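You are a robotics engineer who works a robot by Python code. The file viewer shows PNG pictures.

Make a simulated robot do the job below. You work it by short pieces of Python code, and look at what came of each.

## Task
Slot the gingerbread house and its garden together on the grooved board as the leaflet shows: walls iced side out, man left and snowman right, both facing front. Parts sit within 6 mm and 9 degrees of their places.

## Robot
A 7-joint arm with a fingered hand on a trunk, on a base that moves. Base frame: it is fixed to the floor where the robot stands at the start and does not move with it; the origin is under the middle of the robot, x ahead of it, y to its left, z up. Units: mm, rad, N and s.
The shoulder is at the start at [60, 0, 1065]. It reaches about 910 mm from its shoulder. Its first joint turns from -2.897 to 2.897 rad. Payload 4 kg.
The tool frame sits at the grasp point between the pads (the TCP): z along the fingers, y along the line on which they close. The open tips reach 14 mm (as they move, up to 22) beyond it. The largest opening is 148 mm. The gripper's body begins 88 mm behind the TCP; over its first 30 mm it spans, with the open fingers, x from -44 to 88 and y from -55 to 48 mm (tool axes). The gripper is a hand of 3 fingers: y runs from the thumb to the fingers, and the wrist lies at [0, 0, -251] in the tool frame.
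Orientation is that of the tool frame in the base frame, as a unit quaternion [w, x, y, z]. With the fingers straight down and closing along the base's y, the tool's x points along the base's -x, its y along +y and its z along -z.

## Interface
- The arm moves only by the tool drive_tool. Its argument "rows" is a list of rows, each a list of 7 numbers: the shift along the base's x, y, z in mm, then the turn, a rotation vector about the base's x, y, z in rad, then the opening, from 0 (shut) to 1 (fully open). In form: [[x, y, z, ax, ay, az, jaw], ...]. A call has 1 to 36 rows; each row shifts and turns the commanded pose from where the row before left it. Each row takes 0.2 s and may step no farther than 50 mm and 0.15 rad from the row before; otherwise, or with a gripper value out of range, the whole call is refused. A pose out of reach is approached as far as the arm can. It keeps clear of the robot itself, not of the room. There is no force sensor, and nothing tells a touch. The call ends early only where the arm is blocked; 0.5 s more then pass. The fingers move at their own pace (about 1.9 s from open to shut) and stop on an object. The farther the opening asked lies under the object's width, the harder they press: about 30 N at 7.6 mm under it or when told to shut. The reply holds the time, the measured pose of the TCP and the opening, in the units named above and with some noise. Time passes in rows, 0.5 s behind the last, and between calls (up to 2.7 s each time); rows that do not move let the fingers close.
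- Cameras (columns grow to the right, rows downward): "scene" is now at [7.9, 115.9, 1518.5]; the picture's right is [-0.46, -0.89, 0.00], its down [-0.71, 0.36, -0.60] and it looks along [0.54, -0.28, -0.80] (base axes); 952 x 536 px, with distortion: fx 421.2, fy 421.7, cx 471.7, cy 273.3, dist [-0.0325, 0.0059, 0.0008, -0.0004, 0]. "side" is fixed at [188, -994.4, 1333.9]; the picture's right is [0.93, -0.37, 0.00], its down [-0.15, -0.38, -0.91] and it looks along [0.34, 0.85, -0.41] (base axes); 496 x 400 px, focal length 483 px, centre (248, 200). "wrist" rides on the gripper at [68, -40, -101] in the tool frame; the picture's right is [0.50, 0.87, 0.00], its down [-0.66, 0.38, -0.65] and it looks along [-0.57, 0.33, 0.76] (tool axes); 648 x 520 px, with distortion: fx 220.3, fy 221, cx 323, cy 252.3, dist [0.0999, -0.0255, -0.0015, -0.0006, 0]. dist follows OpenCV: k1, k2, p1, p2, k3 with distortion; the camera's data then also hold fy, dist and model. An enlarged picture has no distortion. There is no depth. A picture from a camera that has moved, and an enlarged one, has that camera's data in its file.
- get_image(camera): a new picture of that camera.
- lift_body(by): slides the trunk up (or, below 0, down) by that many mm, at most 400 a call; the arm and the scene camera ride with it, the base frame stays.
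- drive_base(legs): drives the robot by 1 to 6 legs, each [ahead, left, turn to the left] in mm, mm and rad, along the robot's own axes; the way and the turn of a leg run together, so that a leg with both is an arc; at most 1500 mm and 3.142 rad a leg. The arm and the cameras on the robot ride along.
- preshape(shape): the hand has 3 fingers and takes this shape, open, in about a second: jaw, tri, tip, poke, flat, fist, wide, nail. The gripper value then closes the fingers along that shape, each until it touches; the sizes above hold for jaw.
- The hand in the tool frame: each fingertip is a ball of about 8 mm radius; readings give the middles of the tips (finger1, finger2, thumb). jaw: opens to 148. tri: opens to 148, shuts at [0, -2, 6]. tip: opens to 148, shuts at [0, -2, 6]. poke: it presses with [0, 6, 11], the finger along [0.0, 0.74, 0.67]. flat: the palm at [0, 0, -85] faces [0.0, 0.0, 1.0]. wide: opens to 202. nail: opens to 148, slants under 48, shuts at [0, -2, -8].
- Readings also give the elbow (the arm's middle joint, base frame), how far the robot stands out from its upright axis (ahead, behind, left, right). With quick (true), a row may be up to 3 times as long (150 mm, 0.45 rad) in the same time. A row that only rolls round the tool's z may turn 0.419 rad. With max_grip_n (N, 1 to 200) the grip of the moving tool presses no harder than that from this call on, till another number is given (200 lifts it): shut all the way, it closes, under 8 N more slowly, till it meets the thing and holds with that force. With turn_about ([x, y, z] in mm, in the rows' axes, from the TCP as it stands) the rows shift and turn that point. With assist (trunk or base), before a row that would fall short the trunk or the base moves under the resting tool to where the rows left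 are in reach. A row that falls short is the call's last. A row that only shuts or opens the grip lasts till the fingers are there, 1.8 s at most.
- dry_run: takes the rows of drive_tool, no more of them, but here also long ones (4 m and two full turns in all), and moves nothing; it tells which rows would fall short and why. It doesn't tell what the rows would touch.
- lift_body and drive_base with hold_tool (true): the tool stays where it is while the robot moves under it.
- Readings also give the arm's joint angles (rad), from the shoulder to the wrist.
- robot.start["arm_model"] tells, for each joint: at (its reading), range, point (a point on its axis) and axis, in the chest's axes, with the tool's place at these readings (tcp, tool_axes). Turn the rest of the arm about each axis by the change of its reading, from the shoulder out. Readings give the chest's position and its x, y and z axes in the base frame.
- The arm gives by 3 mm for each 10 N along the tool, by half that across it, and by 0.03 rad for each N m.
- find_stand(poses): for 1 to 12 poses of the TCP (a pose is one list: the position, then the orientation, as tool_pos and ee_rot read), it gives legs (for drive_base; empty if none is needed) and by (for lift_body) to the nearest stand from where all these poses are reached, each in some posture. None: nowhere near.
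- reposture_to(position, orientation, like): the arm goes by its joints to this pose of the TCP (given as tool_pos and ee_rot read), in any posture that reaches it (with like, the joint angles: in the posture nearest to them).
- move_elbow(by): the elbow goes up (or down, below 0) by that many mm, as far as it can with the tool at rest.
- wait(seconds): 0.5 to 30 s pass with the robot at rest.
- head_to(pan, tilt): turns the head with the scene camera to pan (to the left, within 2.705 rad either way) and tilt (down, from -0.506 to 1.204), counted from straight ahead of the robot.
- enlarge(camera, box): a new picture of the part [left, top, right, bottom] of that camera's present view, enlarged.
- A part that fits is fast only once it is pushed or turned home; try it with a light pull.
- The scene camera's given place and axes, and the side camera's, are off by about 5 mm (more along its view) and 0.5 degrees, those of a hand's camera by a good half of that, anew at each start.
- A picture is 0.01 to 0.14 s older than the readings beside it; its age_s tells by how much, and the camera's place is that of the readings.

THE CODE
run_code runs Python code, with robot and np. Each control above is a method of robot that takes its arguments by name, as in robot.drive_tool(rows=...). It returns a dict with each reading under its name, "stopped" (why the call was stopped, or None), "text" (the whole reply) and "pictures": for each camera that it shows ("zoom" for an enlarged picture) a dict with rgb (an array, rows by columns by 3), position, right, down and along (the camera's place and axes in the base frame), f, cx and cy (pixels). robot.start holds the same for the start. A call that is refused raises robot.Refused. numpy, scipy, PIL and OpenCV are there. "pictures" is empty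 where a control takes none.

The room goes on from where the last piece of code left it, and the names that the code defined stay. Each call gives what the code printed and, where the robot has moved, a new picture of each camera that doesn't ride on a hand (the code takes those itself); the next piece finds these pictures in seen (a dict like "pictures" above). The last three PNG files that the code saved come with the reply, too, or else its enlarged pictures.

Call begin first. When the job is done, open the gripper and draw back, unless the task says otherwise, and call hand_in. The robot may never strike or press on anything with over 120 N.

Request:
begin()

```text
The code runs in /workdir/runs/start0.
clock: 0.0
tool_pos: [227.3, -228.4, 1080.5]
ee_rot: [-0.001, 0.0, 1.0, 0.0]
grip_width: 147.7
shape: jaw
fingertips: [[70.9, 41.0, 6.1], [-70.5, 40.8, 6.3], [-0.4, -82.0, 5.6]]
joint angles: [-0.112, -0.344, -0.834, 2.108, -0.264, 1.278, -2.187]
elbow: [-27.7, -37.2, 1389.8]
trunk travel left (down, up): [-500.0, 90.0]
robot x, y, heading: [1.0, 2.4, 0.002]
stands out: [312.0, 285.0, 305.0, 320.0]
chest position: [0.6, 0.3, 1065.5]
chest axes: [[1.0, 0.0, 0.0], [0.0, 1.0, 0.0], [0.0, 0.0, 1.0]]
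head pan, tilt: [-0.476, 0.922]
at 0 s; pictures: scene, side
```

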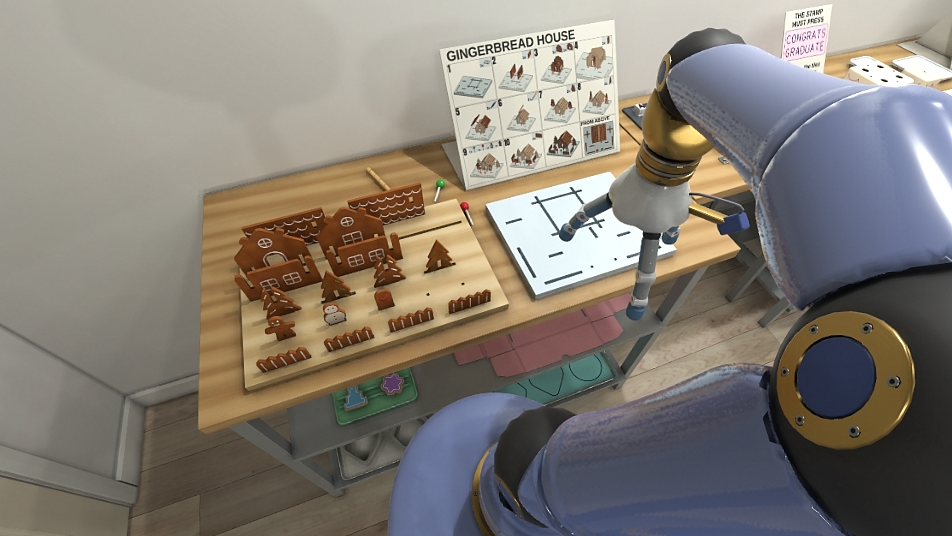

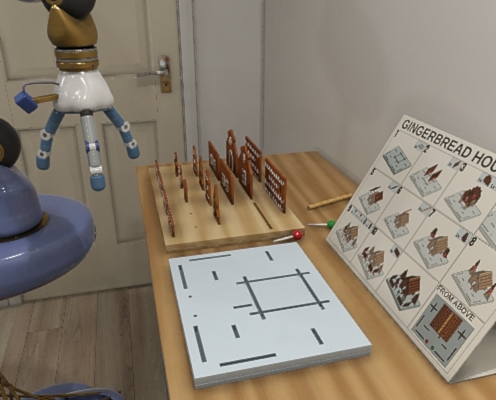

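```python
import numpy as np, cv2
from PIL import Image
def save(p,name):
    Image.fromarray(p['rgb'] if isinstance(p,dict) else p).save(name)
print(robot.start.keys())
print(robot.start['arm_model'])
r=robot.enlarge(camera='scene',box=[435,15,625,195]); save(r['pictures']['zoom'],'a.png'); print(r['text'])
print({k:v for k,v in r['pictures']['zoom'].items() if k!='rgb'}, r['pictures']['zoom']['rgb'].shape)
r=robot.enlarge(camera='scene',box=[220,160,520,400]); save(r['pictures']['zoom'],'b.png')
r=robot.enlarge(camera='scene',box=[475,160,685,310]); save(r['pictures']['zoom'],'c.png')
```

```text
dict_keys(['stopped', 'text', 'clock', 'tool_pos', 'ee_rot', 'grip_width', 'shape', 'fingertips', 'joint angles', 'elbow', 'trunk travel left (down, up)', 'robot x, y, heading', 'stands out', 'chest position', 'chest axes', 'head pan, tilt', 'pictures', 'arm_model'])
{'at': [-0.11153, -0.34348, -0.83497, 2.10906, -0.26372, 1.2781, -2.18637], 'range': [[-2.86234, 2.86234], [-1.46608, 2.05949], [-2.56563, 2.56563], [0.03491, 2.56563], [-2.86234, 2.86234], [-2.00713, 2.00713], [-3.00197, 3.00197]], 'point': [[60.0, 0.0, -161.7], [60.0, 0.0, 0.2], [26.3, -3.8, 95.3], [-26.7, -37.0, 325.4], [57.0, -107.8, 329.3], [228.9, -229.4, 265.8], [228.9, -229.4, 195.8]], 'axis': [[0.0, 0.0, -1.0], [-0.1113, 0.9938, 0.0], [-0.3347, -0.0375, 0.9416], [0.6189, 0.7448, 0.2497], [0.7817, -0.5528, -0.2887], [0.5774, 0.8165, 0.0], [0.0, 0.0001, -1.0]], 'slides': [False, False, False, False, False, False, False], 'tcp': [228.9, -229.4, 15.1], 'tool_axes': [[-1.0, 0.0, 0.0], [0.0, 1.0, 0.0001], [0.0, 0.0001, -1.0]]}
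2.91 times; it has an f, cx and cy of its own
{'position': array([   7.9,  115.9, 1518.5]), 'right': array([-0.4581, -0.8889,  0.    ]), 'down': array([-0.7084,  0.365 , -0.6041]), 'along': array([ 0.537 , -0.2767, -0.7969]), 'f': 1227.0, 'cx': 302.8, 'cy': 764.7, 'age_s': 0.14} (537, 952, 3)
at 0 s; pictures: a.png, b.png, c.png
```

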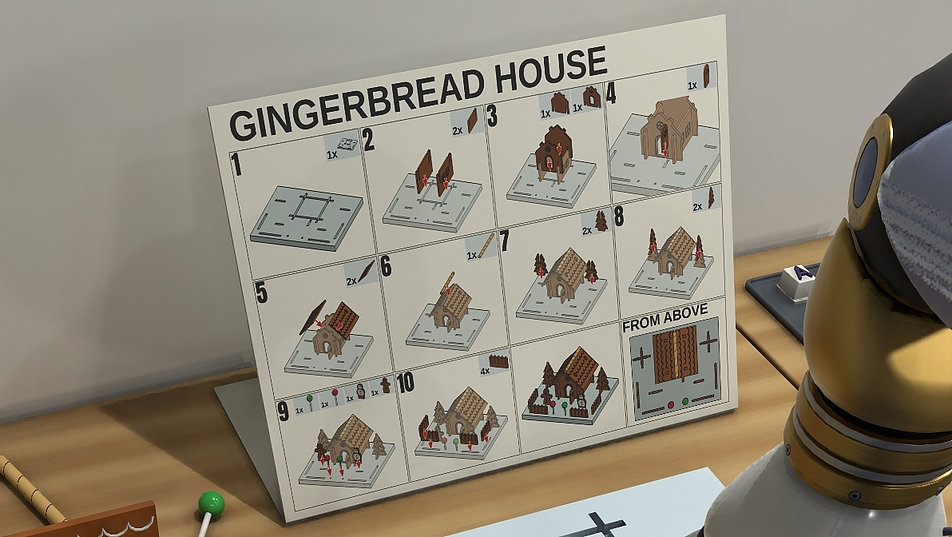

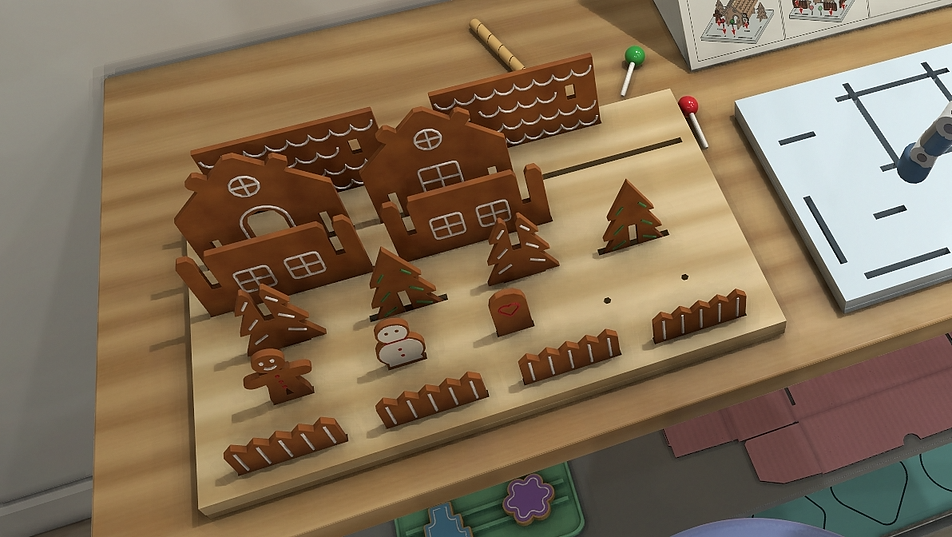

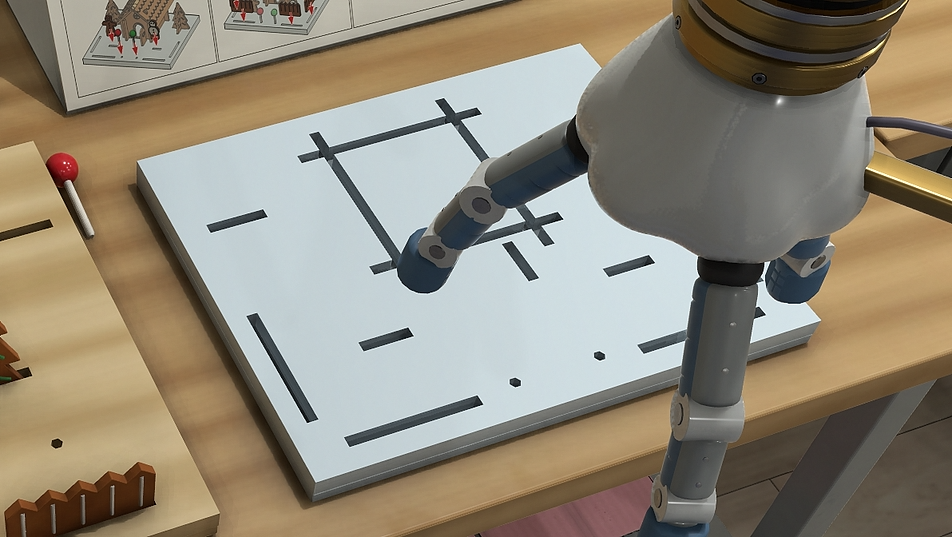

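```python
for n,b in zip('abc',[[440,50,540,110],[520,35,620,95],[450,90,550,150]]):
    r=robot.enlarge(camera='scene',box=b); save(r['pictures']['zoom'],n+'.png'); print(r['text'])
```

```text
8.73 times; it has an f, cx and cy of its own
8.61 times; it has an f, cx and cy of its own
8.79 times; it has an f, cx and cy of its own
at 0 s; pictures: a.png, b.png, c.png
```

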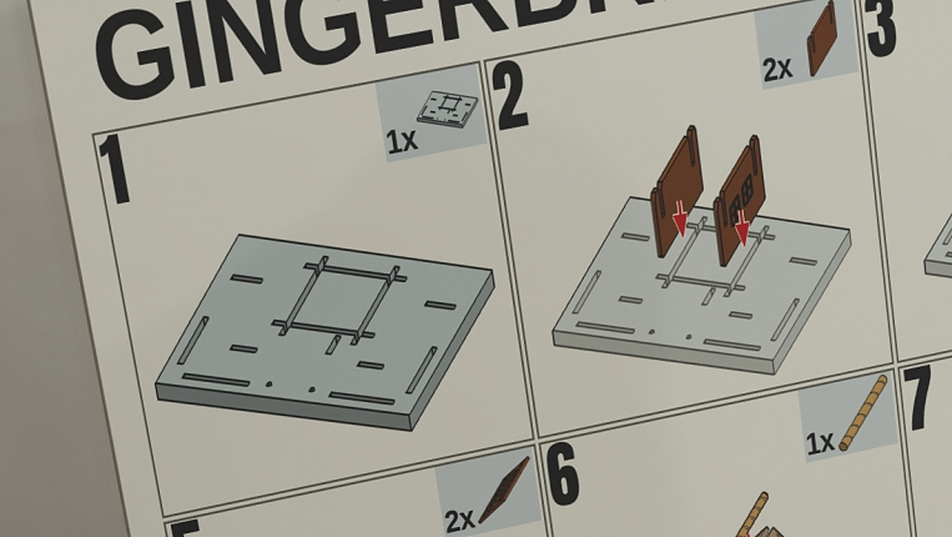

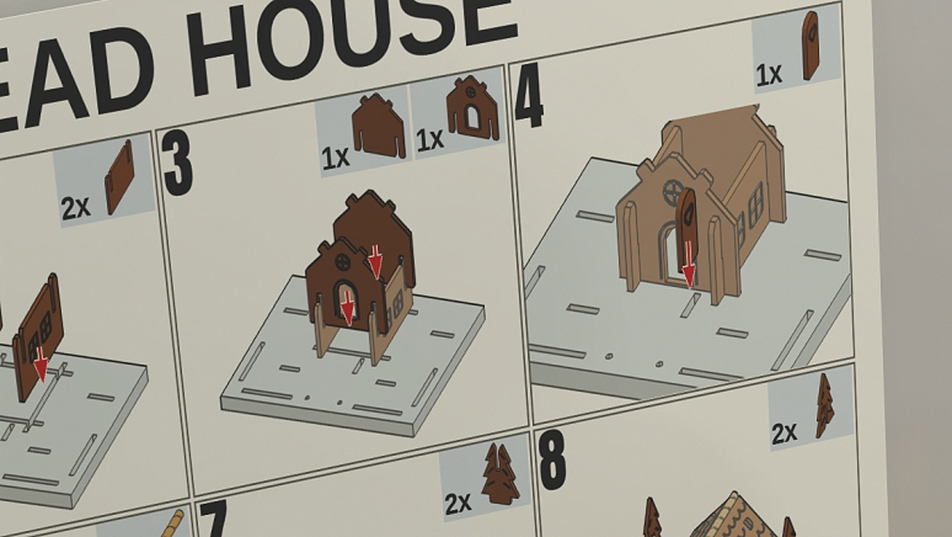

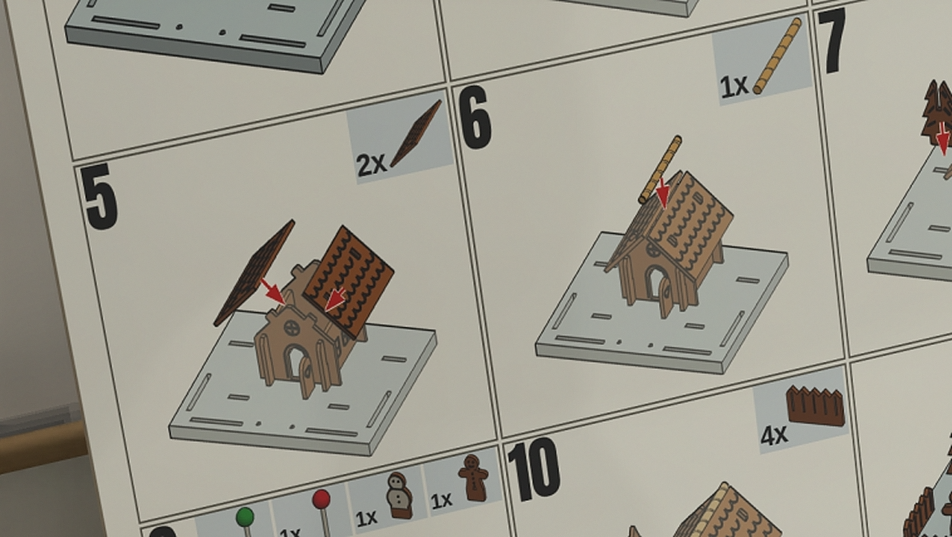

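```python
for n,b in zip('abc',[[525,75,625,135],[455,130,555,190],[530,110,630,170]]):
    r=robot.enlarge(camera='scene',box=b); save(r['pictures']['zoom'],n+'.png'); print(r['text'])
```

```text
8.69 times; it has an f, cx and cy of its own
8.85 times; it has an f, cx and cy of its own
8.75 times; it has an f, cx and cy of its own
at 0 s; pictures: a.png, b.png, c.png
```

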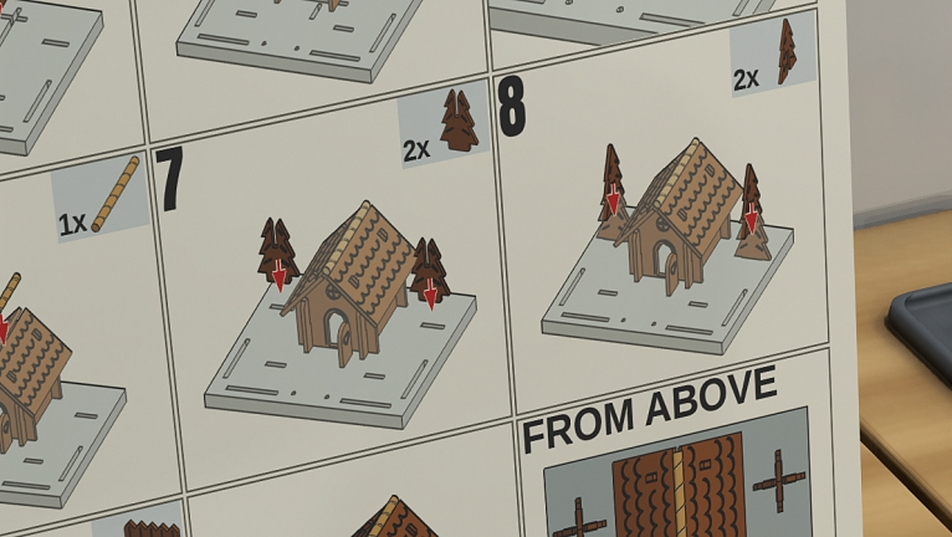

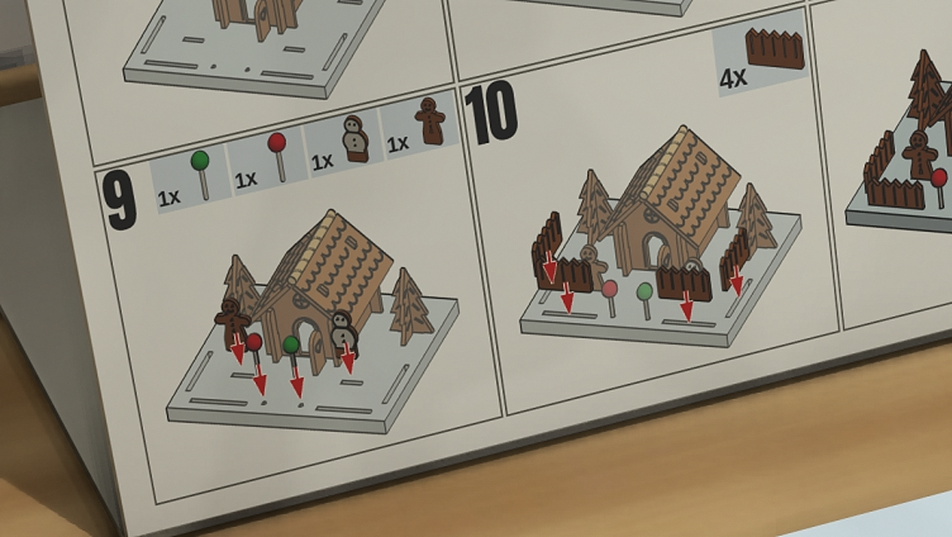

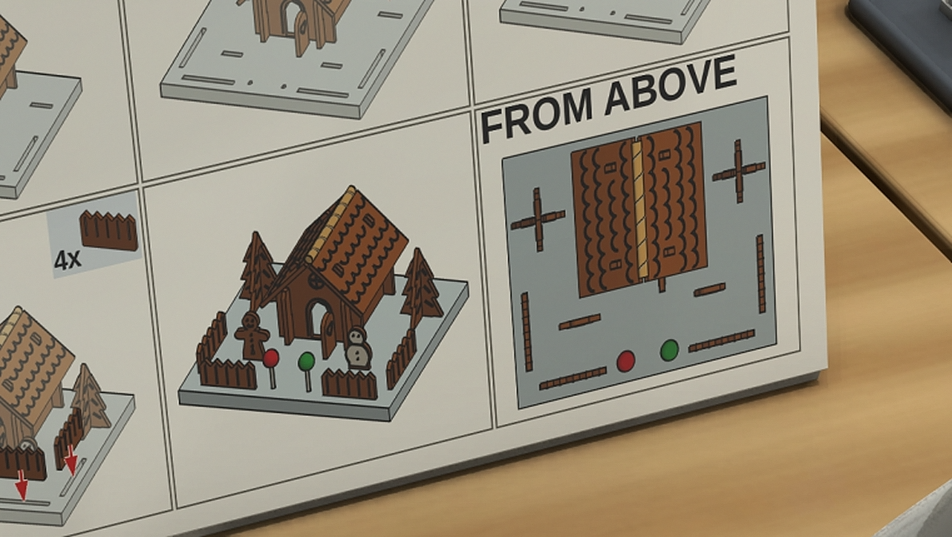

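```python
r=robot.get_image(camera='wrist'); p=r['pictures']['wrist']; save(p,'a.png'); print(r['text']); print({k:v for k,v in p.items() if k!='rgb'})
r=robot.enlarge(camera='side',box=[135,115,365,265]); save(r['pictures']['zoom'],'b.png')
r=robot.enlarge(camera='side',box=[155,225,385,400]); save(r['pictures']['zoom'],'c.png')
print({k:v for k,v in r['pictures']['zoom'].items() if k!='rgb'}, r['pictures']['zoom']['rgb'].shape)
print({k:v for k,v in robot.start['pictures']['scene'].items() if k!='rgb'})
print({k:v for k,v in robot.start['pictures']['side'].items() if k!='rgb'})
```

```text
taken
{'position': array([ 159.1, -269.6, 1180.9]), 'right': array([-4.981e-01,  8.671e-01,  1.000e-04]), 'down': array([0.6556, 0.3765, 0.6546]), 'along': array([ 0.5676,  0.3261, -0.756 ]), 'f': 220.3, 'cx': 323.0, 'cy': 252.3, 'fy': 221.0, 'dist': array([ 0.0999, -0.0255, -0.0015, -0.0006,  0.    ]), 'model': 'radial', 'age_s': 0.123}
{'position': array([ 188. , -994.4, 1333.9]), 'right': array([ 0.9292, -0.3696,  0.    ]), 'down': array([-0.1499, -0.3768, -0.9141]), 'along': array([ 0.3379,  0.8494, -0.4055]), 'f': 1041.4, 'cx': 200.6, 'cy': -31.3, 'age_s': 0.112} (400, 496, 3)
{'position': array([   7.9,  115.9, 1518.5]), 'right': array([-0.4581, -0.8889,  0.    ]), 'down': array([-0.7084,  0.365 , -0.6041]), 'along': array([ 0.537 , -0.2767, -0.7969]), 'f': 421.2, 'cx': 471.7, 'cy': 273.3, 'fy': 421.7, 'dist': array([-0.0325,  0.0059,  0.0008, -0.0004,  0.    ]), 'model': 'radial', 'age_s': 0.14}
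{'position': array([ 188. , -994.4, 1333.9]), 'right': array([ 0.9292, -0.3696,  0.    ]), 'down': array([-0.1499, -0.3768, -0.9141]), 'along': array([ 0.3379,  0.8494, -0.4055]), 'f': 482.9, 'cx': 248.0, 'cy': 200.0, 'age_s': 0.112}
at 0 s; pictures: a.png, b.png, c.png
```

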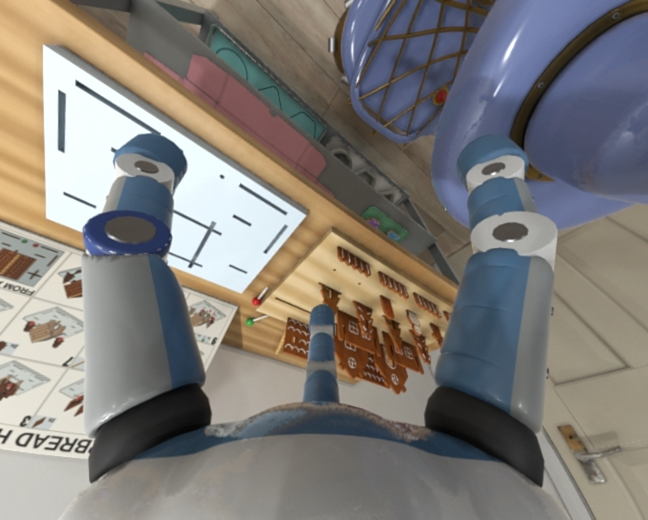

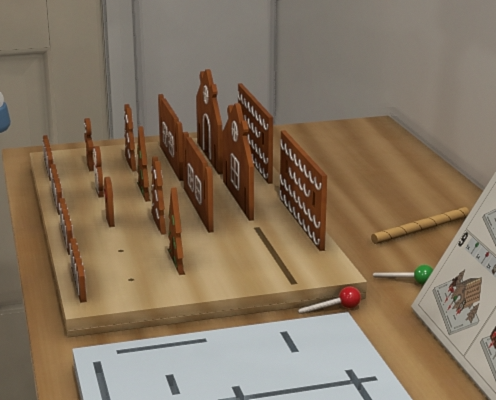

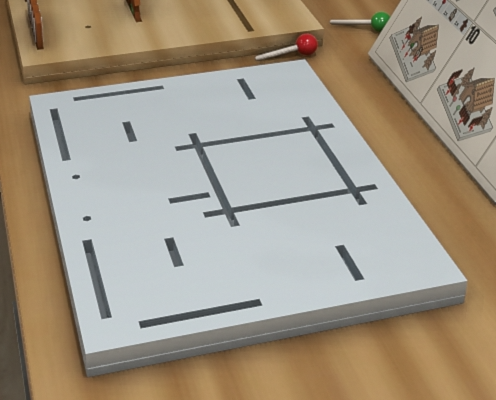

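```python
lib = r'''
import numpy as np, cv2, pickle
from PIL import Image, ImageDraw
from scipy.spatial.transform import Rotation as Rot
from scipy.optimize import least_squares
np.set_printoptions(precision=2,suppress=True,linewidth=160)
def save(p,name):
    Image.fromarray(p['rgb'] if isinstance(p,dict) else p).save(name)
def camR(p):
    M=np.array([p['right'],p['down'],p['along']],float).T
    u,s,vt=np.linalg.svd(M); return u@vt
def Kof(p):
    return np.array([[p['f'],0,p['cx']],[0,p.get('fy',p['f']),p['cy']],[0,0,1.]])
def ray(p,uv):
    d=np.array(p.get('dist',np.zeros(5)),float)
    n=cv2.undistortPointsIter(np.array(uv,float).reshape(-1,1,2),Kof(p),d,None,None,(3,100,1e-9)).reshape(-1,2)
    v=np.c_[n,np.ones(len(n))]@camR(p).T
    v/=np.linalg.norm(v,axis=1)[:,None]
    return v[0] if np.ndim(uv)==1 else v
def proj(p,X):
    X=np.array(X,float); one=X.ndim==1
    c=(X.reshape(-1,3)-np.array(p['position']))@camR(p)
    x=c[:,0]/c[:,2]; y=c[:,1]/c[:,2]
    k1,k2,p1,p2,k3=p.get('dist',np.zeros(5))
    r2=x*x+y*y; g=1+k1*r2+k2*r2*r2+k3*r2**3
    xd=x*g+2*p1*x*y+p2*(r2+2*x*x); yd=y*g+p1*(r2+2*y*y)+2*p2*x*y
    uv=np.c_[p['f']*xd+p['cx'],p.get('fy',p['f'])*yd+p['cy']]
    return uv[0] if one else uv
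def onplane(p,uv,z,n=(0,0,1)):
    v=ray(p,uv); o=np.array(p['position'],float); n=np.array(n,float)
    t=(z-o@n)/(v@n)
    return o+v*(t if np.ndim(t)==0 else t[:,None])
def tri(obs):
    A=np.zeros((3,3)); b=np.zeros(3); L=[]
    for p,uv in obs:
        v=ray(p,uv); o=np.array(p['position'],float); M=np.eye(3)-np.outer(v,v); A+=M; b+=M@o; L.append((M,o))
    X=np.linalg.solve(A,b)
    return X,np.array([np.linalg.norm(M@(X-o)) for M,o in L])
def q2R(q): return Rot.from_quat([q[1],q[2],q[3],q[0]]).as_matrix()
def R2q(R):
    q=Rot.from_matrix(R).as_quat(); return [float(q[3]),float(q[0]),float(q[1]),float(q[2])]
'''
open('lib.py','w').write(lib); exec(lib)
S0=robot.start['pictures']['scene']; D0=robot.start['pictures']['side']
zs=robot.enlarge(camera='scene',box=[475,160,685,310])['pictures']['zoom']
zd=robot.enlarge(camera='side',box=[155,225,385,400])['pictures']['zoom']
for n,a,b in [('FL',(314,482),(30,96)),('BL',(137,161),(305,60)),('BR',(582,44),(467,282)),('FR',(821,320),(86,355)),('holeL',(515,382),(76,177)),('holeR',(599,356),(87,218))]:
    print(n,tri([(zs,a),(zd,b)]))
zs=robot.enlarge(camera='scene',box=[220,160,520,400])['pictures']['zoom']
zd=robot.enlarge(camera='side',box=[135,115,365,265])['pictures']['zoom']
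for n,a,b in [('rFR',(785,322),(66,319)),('rBR',(670,90),(366,284)),('rFL',(199,508),(30,153)),('red',(688,104),(349,297)),('green',(634,55),(423,274)),('tree',(627,180),(174,188)),('roofTR',(591,55),(326,174)),('roofTL',(430,93),(283,131))]:
    print(n,tri([(zs,a),(zd,b)]))
```

```text
FL (array([ 346.64, -196.75,  858.55]), array([4.68, 4.68]))
BL (array([ 603.04, -227.76,  859.79]), array([5.37, 5.37]))
BR (array([ 562.73, -546.28,  862.2 ]), array([5.55, 5.55]))
FR (array([ 306.94, -516.29,  861.44]), array([4.63, 4.63]))
holeL (array([ 351.43, -332.26,  860.11]), array([4.8, 4.8]))
holeR (array([ 344.78, -385.67,  860.69]), array([4.54, 4.54]))
rFR (array([ 352.6 , -140.55,  858.02]), array([4.21, 4.21]))
rBR (array([ 648.84, -177.32,  857.79]), array([5.63, 5.63]))
rFL (array([409.83, 325.  , 856.84]), array([4.44, 4.44]))
red (array([ 625.9 , -186.67,  852.77]), array([6.34, 6.34]))
green (array([ 719.8 , -169.08,  852.31]), array([5.97, 5.97]))
tree (array([487.07, -61.85, 941.6 ]), array([5.14, 5.14]))
roofTR (array([639.94, -94.44, 945.8 ]), array([3.78, 3.78]))
roofTL (array([656.81,  51.93, 945.19]), array([5.52, 5.52]))
at 0 s; pictures: 015_zoom.png, 016_zoom.png, 017_zoom.png
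```

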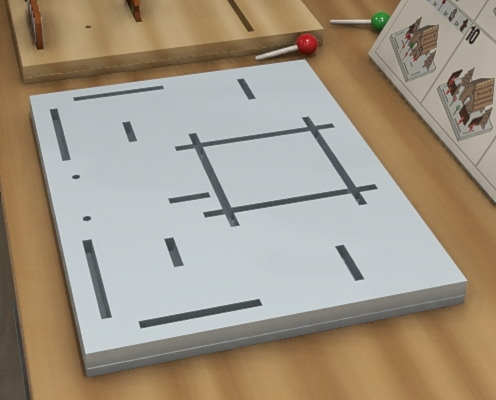

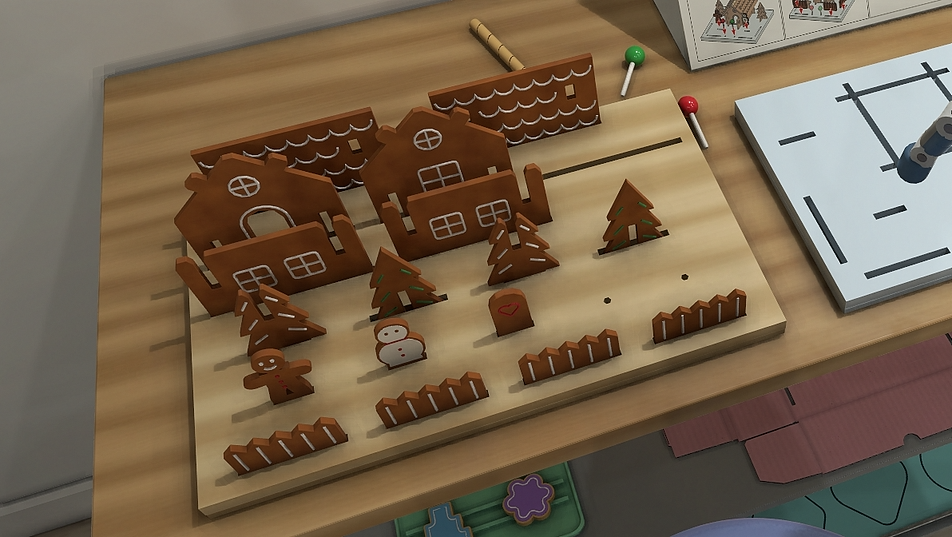

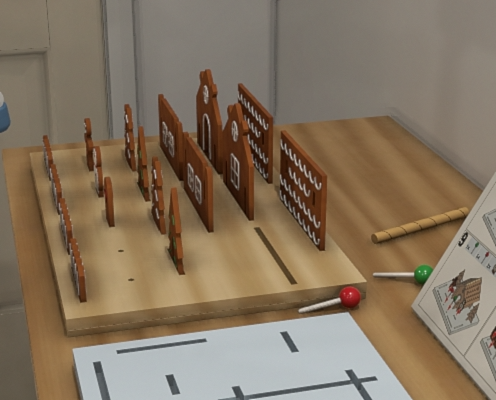

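```python
for i in range(5):
    r=robot.wait(seconds=0.5); print(r['tool_pos'],r['ee_rot'],r['joint angles'],r['robot x, y, heading'],r['chest position'])
print(r['text'])
ims=[];ims2=[]
for j in [0.5,0.25,0.1,0.0]:
    r=robot.drive_tool(rows=[[0,0,0,0,0,0,j]]); print(j,r['grip_width'],r['fingertips'],r['clock'],list(r['pictures'].keys()))
    ims.append(robot.enlarge(camera='side',box=[10,60,160,210])['pictures']['zoom']['rgb'])
    ims2.append(cv2.resize(robot.get_image(camera='wrist')['pictures']['wrist']['rgb'],(496,400)))
save(np.vstack([np.hstack(ims),np.hstack(ims2)]),'a.png')
```

```text
[227.4, -228.5, 1080.5] [-0.001, 0.0, 1.0, 0.0] [-0.112, -0.344, -0.834, 2.108, -0.264, 1.278, -2.187] [1.0, 2.4, 0.002] [0.6, 0.3, 1065.5]
[227.4, -228.5, 1080.5] [-0.001, 0.0, 1.0, 0.0] [-0.112, -0.344, -0.834, 2.108, -0.264, 1.278, -2.187] [1.0, 2.4, 0.002] [0.6, 0.3, 1065.5]
[227.4, -228.5, 1080.5] [-0.001, 0.0, 1.0, 0.0] [-0.112, -0.344, -0.834, 2.108, -0.264, 1.278, -2.187] [1.0, 2.4, 0.002] [0.6, 0.3, 1065.5]
[227.4, -228.5, 1080.5] [-0.001, 0.0, 1.0, 0.0] [-0.112, -0.344, -0.834, 2.108, -0.264, 1.278, -2.187] [1.0, 2.4, 0.002] [0.6, 0.3, 1065.5]
[227.4, -228.5, 1080.5] [-0.001, 0.0, 1.0, 0.0] [-0.112, -0.344, -0.834, 2.108, -0.264, 1.278, -2.187] [1.0, 2.4, 0.002] [0.6, 0.3, 1065.5]
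clock: 2.5
tool_pos: [227.4, -228.5, 1080.5]
ee_rot: [-0.001, 0.0, 1.0, 0.0]
grip_width: 147.7
shape: jaw
fingertips: [[70.9, 41.0, 6.1], [-70.5, 40.8, 6.3], [-0.4, -82.0, 5.6]]
joint angles: [-0.112, -0.344, -0.834, 2.108, -0.264, 1.278, -2.187]
elbow: [-27.7, -37.2, 1389.8]
trunk travel left (down, up): [-500.0, 90.0]
robot x, y, heading: [1.0, 2.4, 0.002]
stands out: [312.0, 285.0, 305.0, 320.0]
chest position: [0.6, 0.3, 1065.5]
chest axes: [[1.0, 0.0, 0.0], [0.0, 1.0, 0.0], [0.0, 0.0, 1.0]]
head pan, tilt: [-0.476, 0.922]
0.5 72.4 [[38.7, 22.2, 7.0], [-38.5, 21.8, 5.3], [0.3, -45.0, 5.4]] 4.8 []
0.25 35.2 [[22.1, 13.3, 5.5], [-21.8, 13.7, 5.7], [-0.1, -25.6, 5.6]] 6.2 []
0.1 15.5 [[12.7, 7.1, 5.1], [-12.6, 6.2, 4.9], [0.1, -14.9, 6.2]] 7.5 []
0.0 0.0 [[6.2, 4.5, 6.2], [-6.2, 4.3, 5.9], [-0.6, -5.9, 5.6]] 8.7 []
at 9 s; pictures: scene, side, a.png
```

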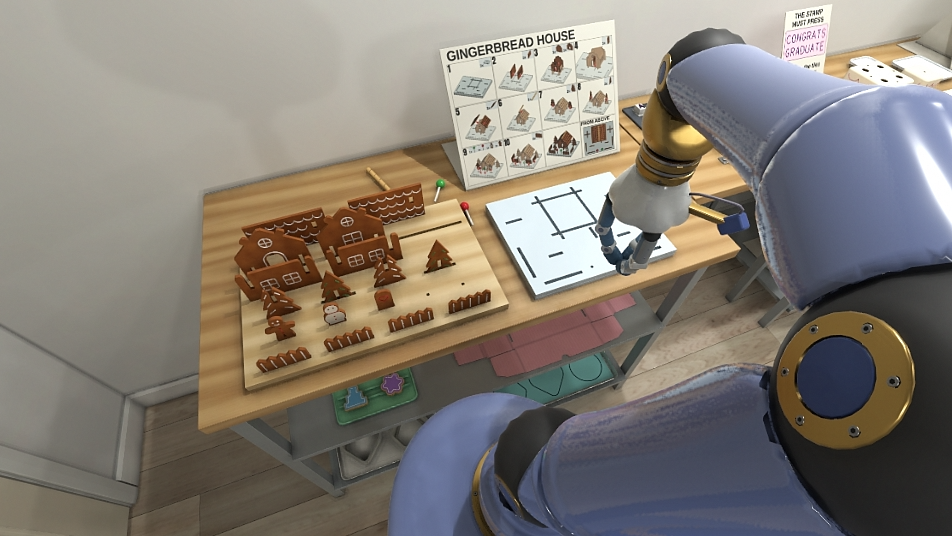

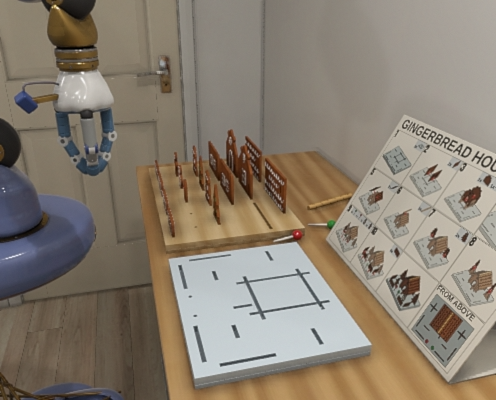

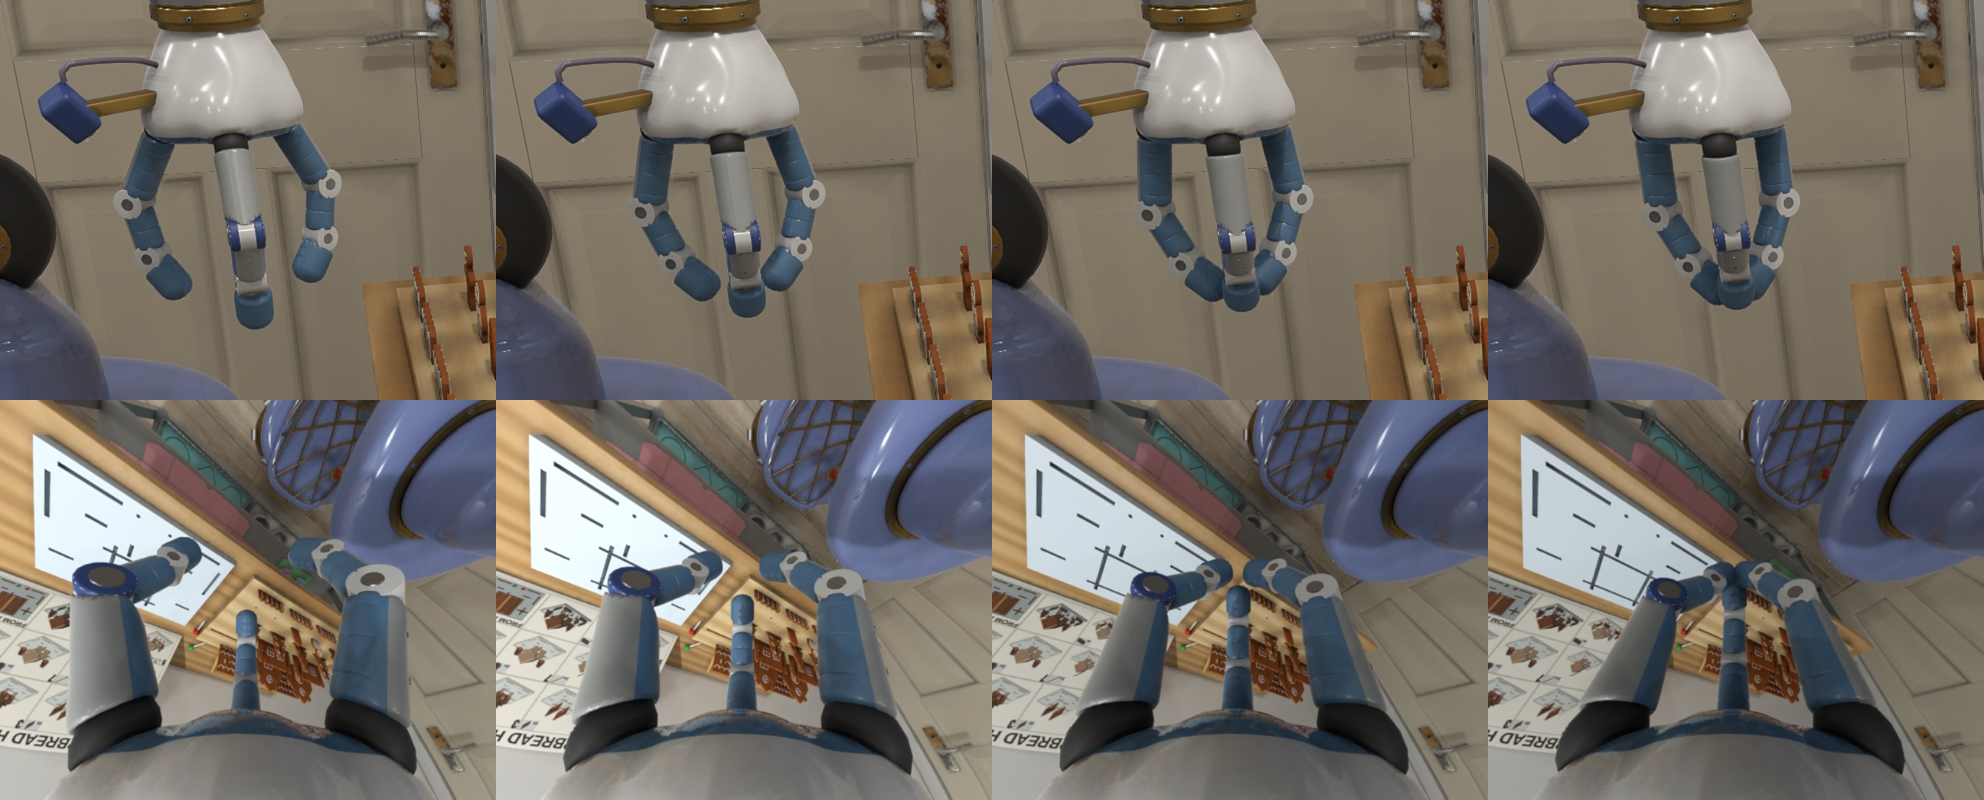

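```python
lib2 = r'''
ST={'jaw':1.0,'r':None}
def Ryaw(psi_deg):
    a=np.radians(psi_deg); y=np.array([np.cos(a),np.sin(a),0]); z=np.array([0,0,-1.]); return np.c_[np.cross(y,z),y,z]
def rv(axis,deg):
    a=np.array(axis,float); return Rot.from_rotvec(a/np.linalg.norm(a)*np.radians(deg)).as_matrix()
def upd(r):
    if 'tool_pos' in r: ST['r']=r
    if r.get('stopped'): print('STOPPED:',r['stopped'])
    return r
def now():
    r=ST['r']; return np.array(r['tool_pos'],float),q2R(r['ee_rot'])
def rest(t=0.5): return upd(robot.wait(seconds=t))
def mkrows(p0,R0,p1,R1,jaw,step=30,astep=0.12):
    d=np.array(p1,float)-p0; w=Rot.from_matrix(R1@R0.T).as_rotvec()
    n=int(max(1,np.ceil(np.linalg.norm(d)/step),np.ceil(np.linalg.norm(w)/astep)))
    return [[float(x) for x in list(d/n)+list(w/n)]+[float(jaw)] for i in range(n)]
def send(rows,**k):
    for i in range(0,len(rows),36):
        r=upd(robot.drive_tool(rows=rows[i:i+36],**k))
        if r.get('stopped'): break
    return r
def err(p1,R1):
    p,R=now(); return np.array(p1)-p, np.degrees(Rot.from_matrix(R1@R.T).as_rotvec())
def status():
    r=ST['r']; print('pos',r['tool_pos'],'q',r['ee_rot'],'w',r['grip_width'],'tips',r['fingertips'],'\n  J',r['joint angles'],'elbow',r['elbow'],'chest',r['chest position'],'base',r['robot x, y, heading'],'t',r['clock'])
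'''
open('lib2.py','w').write(lib2); exec(lib2)
upd(robot.preshape(shape='nail'))
ims=[];ims2=[]
for j in [0.5,0.25,0.1,0.0]:
    r=upd(robot.drive_tool(rows=[[0,0,0,0,0,0,j]])); print(j,r['grip_width'],r['fingertips'],r['clock'])
    ims.append(robot.enlarge(camera='side',box=[10,60,160,210])['pictures']['zoom']['rgb'])
    ims2.append(cv2.resize(robot.get_image(camera='wrist')['pictures']['wrist']['rgb'],(496,400)))
save(np.vstack([np.hstack(ims),np.hstack(ims2)]),'a.png')
upd(robot.preshape(shape='jaw')); status()
P=[[660,130,1000]+R2q(Ryaw(-7)),[420,270,890]+R2q(Ryaw(-7)),[480,-500,1000]+R2q(Ryaw(-7)),[740,-60,850]+R2q(Ryaw(-7)),[350,-520,900]+R2q(Ryaw(83))]
print(robot.find_stand(poses=P)['text'])
print(robot.find_stand(poses=[P[0],P[2]])['text'])
for uv in [(198,430),(737,255),(203,192),(443,141)]: print(onplane(S0,uv,840))
```

```text
0.5 74.1 [[39.1, 22.0, 5.7], [-39.1, 22.3, 5.8], [-0.7, -44.8, 5.7]] 11.8
0.25 36.0 [[21.8, 13.2, -8.1], [-23.2, 13.0, -7.7], [-0.5, -27.3, -8.2]] 13.2
0.1 14.3 [[11.8, 6.4, -8.7], [-11.9, 5.5, -9.4], [0.1, -14.6, -9.1]] 14.8
0.0 0.1 [[5.9, 4.0, -8.2], [-6.7, 3.2, -7.4], [0.2, -6.7, -7.4]] 15.8
pos [227.4, -228.5, 1080.5] q [-0.001, 0.0, 1.0, 0.0] w 142.7 tips [[67.9, 39.1, 6.5], [-68.2, 38.8, 6.5], [0.3, -77.2, 7.0]] 
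  J [-0.112, -0.344, -0.834, 2.108, -0.264, 1.278, -2.187] elbow [-27.7, -37.2, 1389.8] chest [0.6, 0.3, 1065.5] base [1.0, 2.4, 0.002] t 16.8
legs: None
by: None
legs: None
by: None
[386.78 412.23 840.  ]
[ 251.06 -641.98  840.  ]
[979.48 342.28 840.  ]
[ 893.13 -254.26  840.  ]
at 17 s; pictures: scene, side, a.png
```

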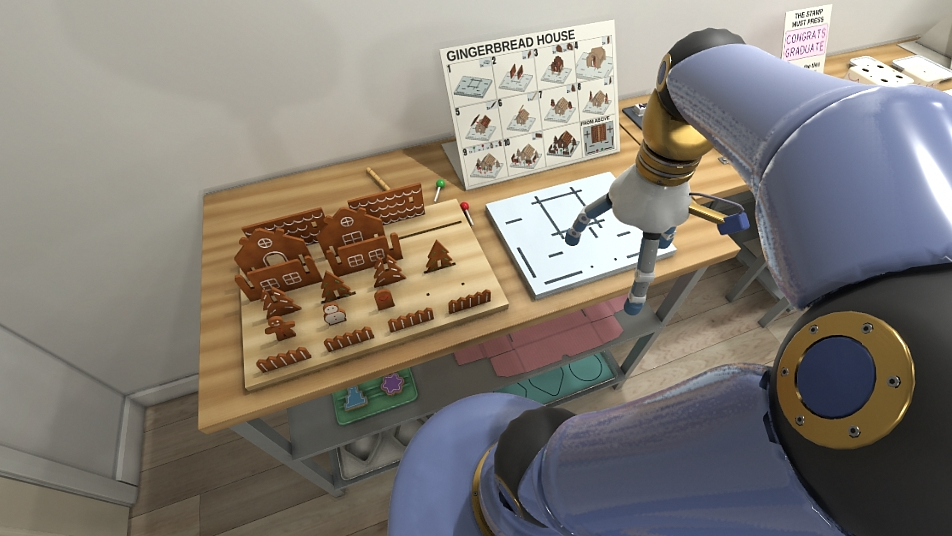

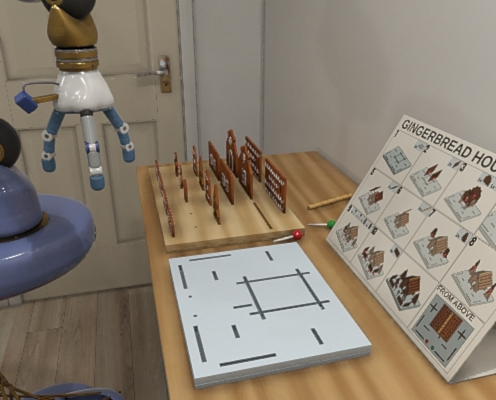

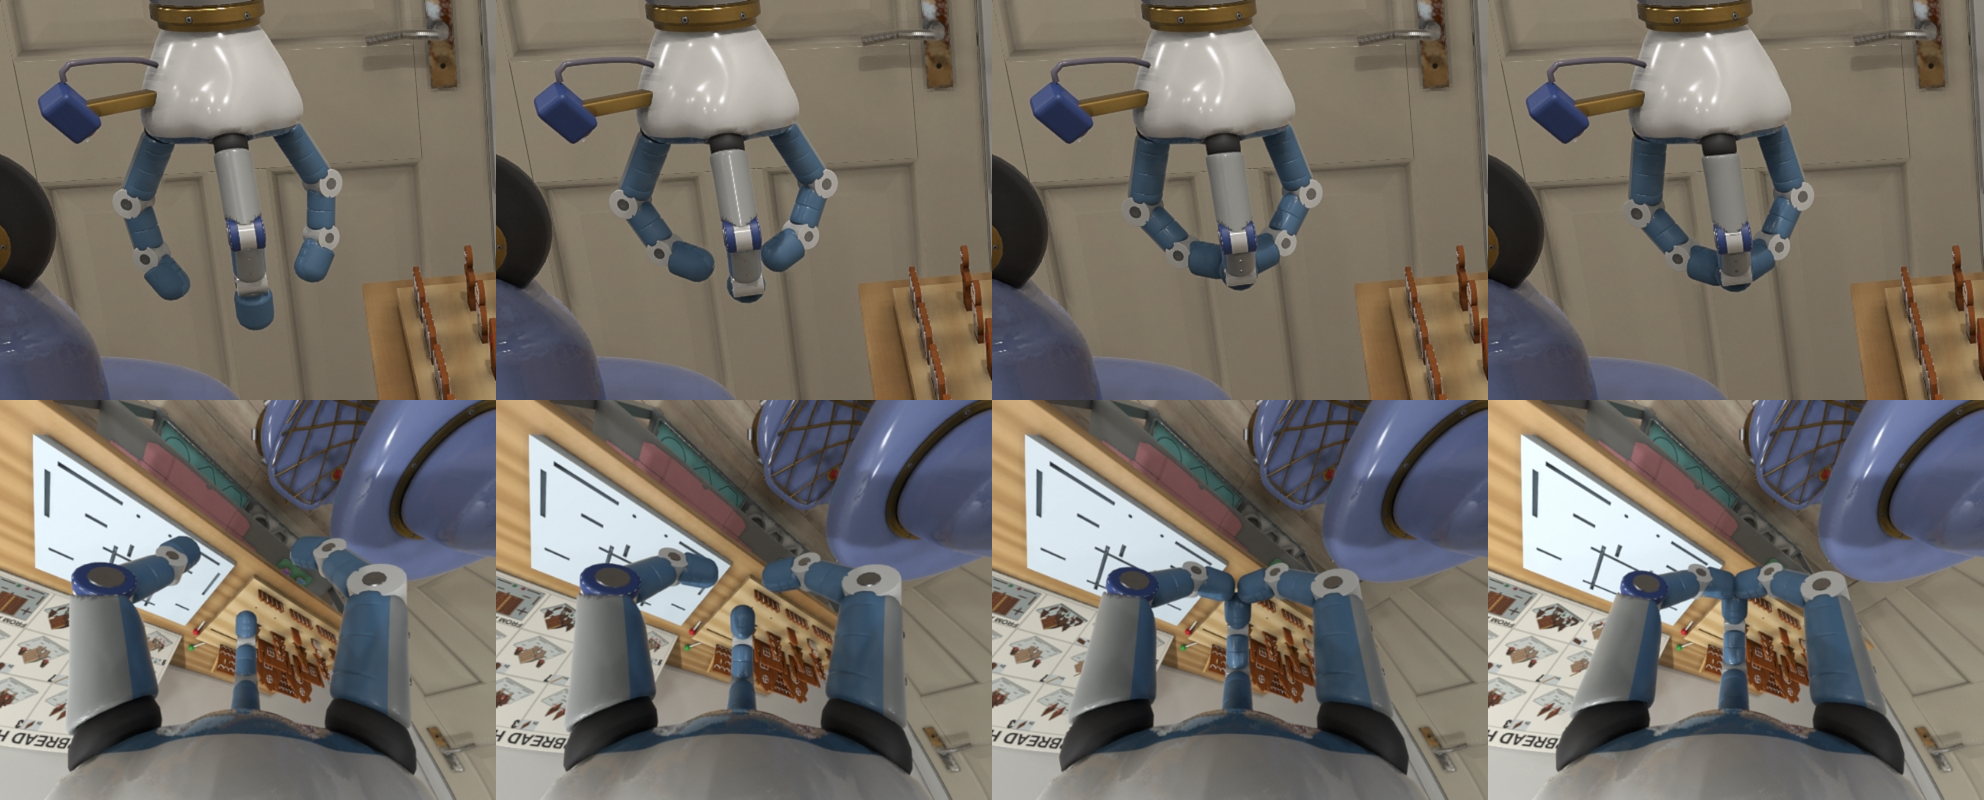

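```python
lib3 = r'''
def go(p1,R1=None,jaw=None,step=30,astep=0.12,fix=0,**k):
    # relative to the last commanded pose
    if jaw is None: jaw=ST['jaw']
    p0,R0=ST['cmd']
    if R1 is None: R1=R0
    p1=np.array(p1,float)
    r=send(mkrows(p0,R0,p1,R1,jaw,step,astep),**k); ST['jaw']=jaw
    ST['cmd']=(p1,R1)
    e,a=err(p1,R1)
    if r.get('stopped') or np.linalg.norm(e)>4: print('short',e,a,r['text'][:300]); 
    if r.get('stopped'): ST['cmd']=now()
    return r
def dry(p1,R1,frm=None):
    p0,R0=ST['cmd']
    rows=[]
    pl=p1 if isinstance(R1,list) else [p1]; Rl=R1 if isinstance(R1,list) else [R1]
    for p,R in zip(pl,Rl):
        rows+=mkrows(p0,R0,p,R,ST['jaw'],150,0.5); p0,R0=np.array(p,float),R
    return robot.dry_run(rows=rows)['text']
def shot(cam,box=None):
    if box is None: p=robot.get_image(camera=cam)['pictures'][cam]
    else: p=robot.enlarge(camera=cam,box=[float(b) for b in box])['pictures']['zoom']
    p=dict(p); p['cam']=cam; p['rd']={k:v for k,v in ST['r'].items() if k not in('pictures','text')}
    return p
'''
open('lib3.py','w').write(lib3); exec(lib3)
ST['cmd']=(np.array([227.4,-228.5,1080.5]),Ryaw(90)); ST['jaw']=1.0
for uv in [(466,190),(620,152)]: print(onplane(S0,uv,840))
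print(tri([(S0,(441,49)),(D0,(403,116))]))
print(dry([430,-300,1040],Ryaw(-7)))
go([430,-300,1040],Ryaw(-7)); status(); print(err(*ST['cmd']))
rest(); print(err(*ST['cmd']))
p=shot('wrist'); save(p,'a.png')
```

```text
[ 692.41 -221.58  840.  ]
[ 640.7  -645.71  840.  ]
(array([ 823.61, -234.39, 1105.25]), array([7.49, 7.49]))
every row is in reach
fingertips at the last pose, as now bent (base frame): [[478.0, -238.0, 1033.0], [462.0, -373.0, 1033.0], [355.0, -292.0, 1033.0]]
pos [430.9, -300.9, 1039.7] q [-0.001, 0.75, 0.662, -0.001] w 147.5 tips [[70.8, 41.0, 5.0], [-70.8, 40.6, 5.4], [-0.1, -82.3, 5.6]] 
  J [0.021, 0.546, -0.962, 1.52, 0.452, 1.316, -0.904] elbow [253.9, -33.2, 1340.1] chest [-0.3, 0.3, 1063.2] base [1.0, 2.4, 0.002] t 20.2
(array([-0.9,  0.9,  0.3]), array([-0.01, -0.16,  0.13]))
(array([-1. ,  0.8,  0.8]), array([ 0.15, -0.17,  0.06]))
at 21 s; pictures: scene, side, a.png
```

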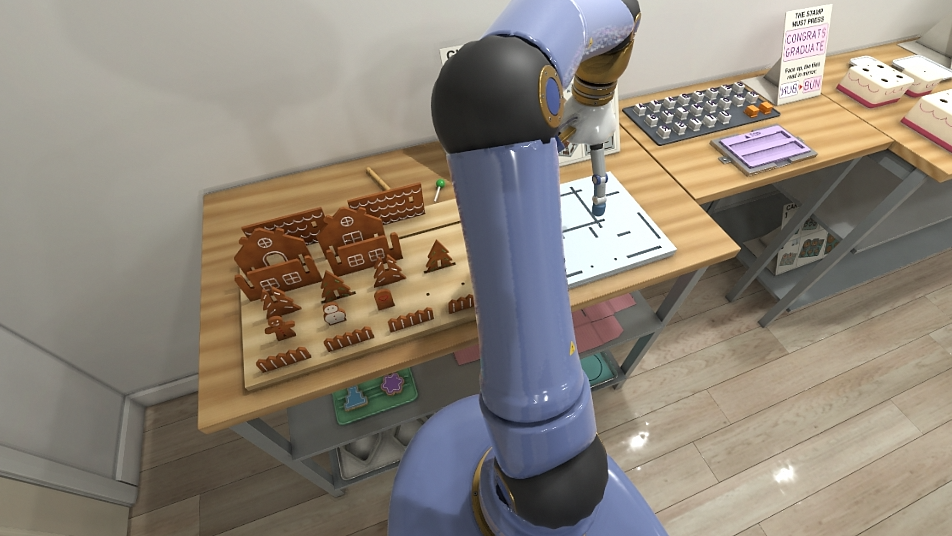

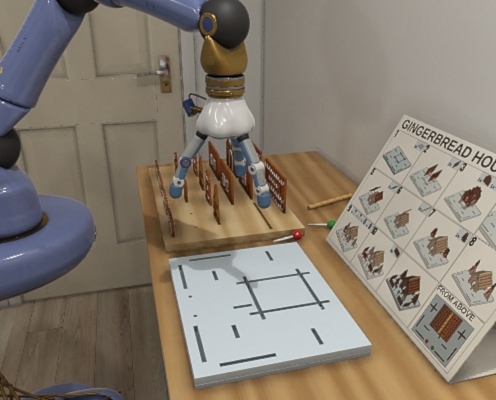

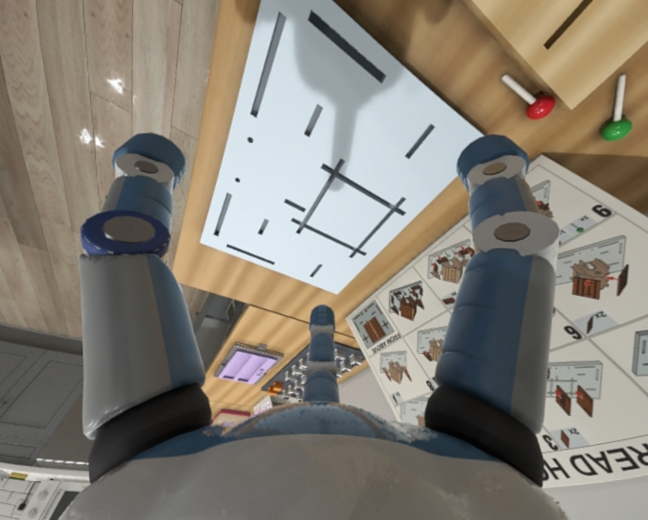

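```python
lib4 = r'''
def rectify(p,O,ex,ey,xr,yr,s=4,grid=10,name=None):
    # image right = ex, image down = ey ; xr,yr ranges in mm
    O=np.array(O,float);ex=np.array(ex,float);ey=np.array(ey,float)
    xs=np.arange(xr[0],xr[1],1/s); ys=np.arange(yr[0],yr[1],1/s)
    X,Y=np.meshgrid(xs,ys); P=O+X[...,None]*ex+Y[...,None]*ey
    uv=proj(p,P.reshape(-1,3)).reshape(len(ys),len(xs),2).astype(np.float32)
    dep=((P-np.array(p['position']))@camR(p)[:,2]); uv[dep<5]=-10
    im=cv2.remap(p['rgb'],uv[...,0]+PIX,uv[...,1]+PIX,cv2.INTER_CUBIC)
    if grid:
        im=im.copy()
        for g in np.arange(np.ceil(xr[0]/grid)*grid,xr[1],grid):
            c=int(round((g-xr[0])*s)); cv2.line(im,(c,0),(c,8),(255,0,0),1); cv2.putText(im,'%d'%g,(c-8,20),0,0.35,(255,0,0),1)
            for h in np.arange(np.ceil(yr[0]/grid)*grid,yr[1],grid):
                d=int(round((h-yr[0])*s)); cv2.circle(im,(c,d),1,(0,255,0),-1)
        for h in np.arange(np.ceil(yr[0]/grid)*grid,yr[1],grid):
            d=int(round((h-yr[0])*s)); cv2.line(im,(0,d),(8,d),(255,0,0),1); cv2.putText(im,'%d'%h,(10,d+4),0,0.35,(255,0,0),1)
    if name: save(im,name)
    return im
PIX=0.0
'''
open('lib4.py','w').write(lib4); exec(lib4)
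z=shot('wrist',[180,0,490,300]); print({k:v for k,v in z.items() if k not in('rgb','rd')}); save(z,'b.png')
a=np.radians(-7.1); U=np.array([np.cos(a),np.sin(a),0]); V=np.array([-np.sin(a),np.cos(a),0]); Z=np.array([0,0,1.])
rectify(z,[455,-372,860],-V,-U,(-175,175),(-145,145),s=4,grid=10,name='a.png');
rectify(zs:=shot('side',[155,225,385,400]),[455,-372,860],-V,-U,(-175,175),(-145,145),s=3,grid=10,name='c.png');
```

```text
{'position': array([ 399. , -229.6, 1139. ]), 'right': array([ 0.92,  0.39, -0.  ]), 'down': array([ 0.3 , -0.7 ,  0.65]), 'along': array([ 0.25, -0.6 , -0.76]), 'f': 409.8, 'cx': 303.5, 'cy': 431.4, 'age_s': 0.121, 'cam': 'wrist'}
at 21 s; pictures: b.png, a.png, c.png
```

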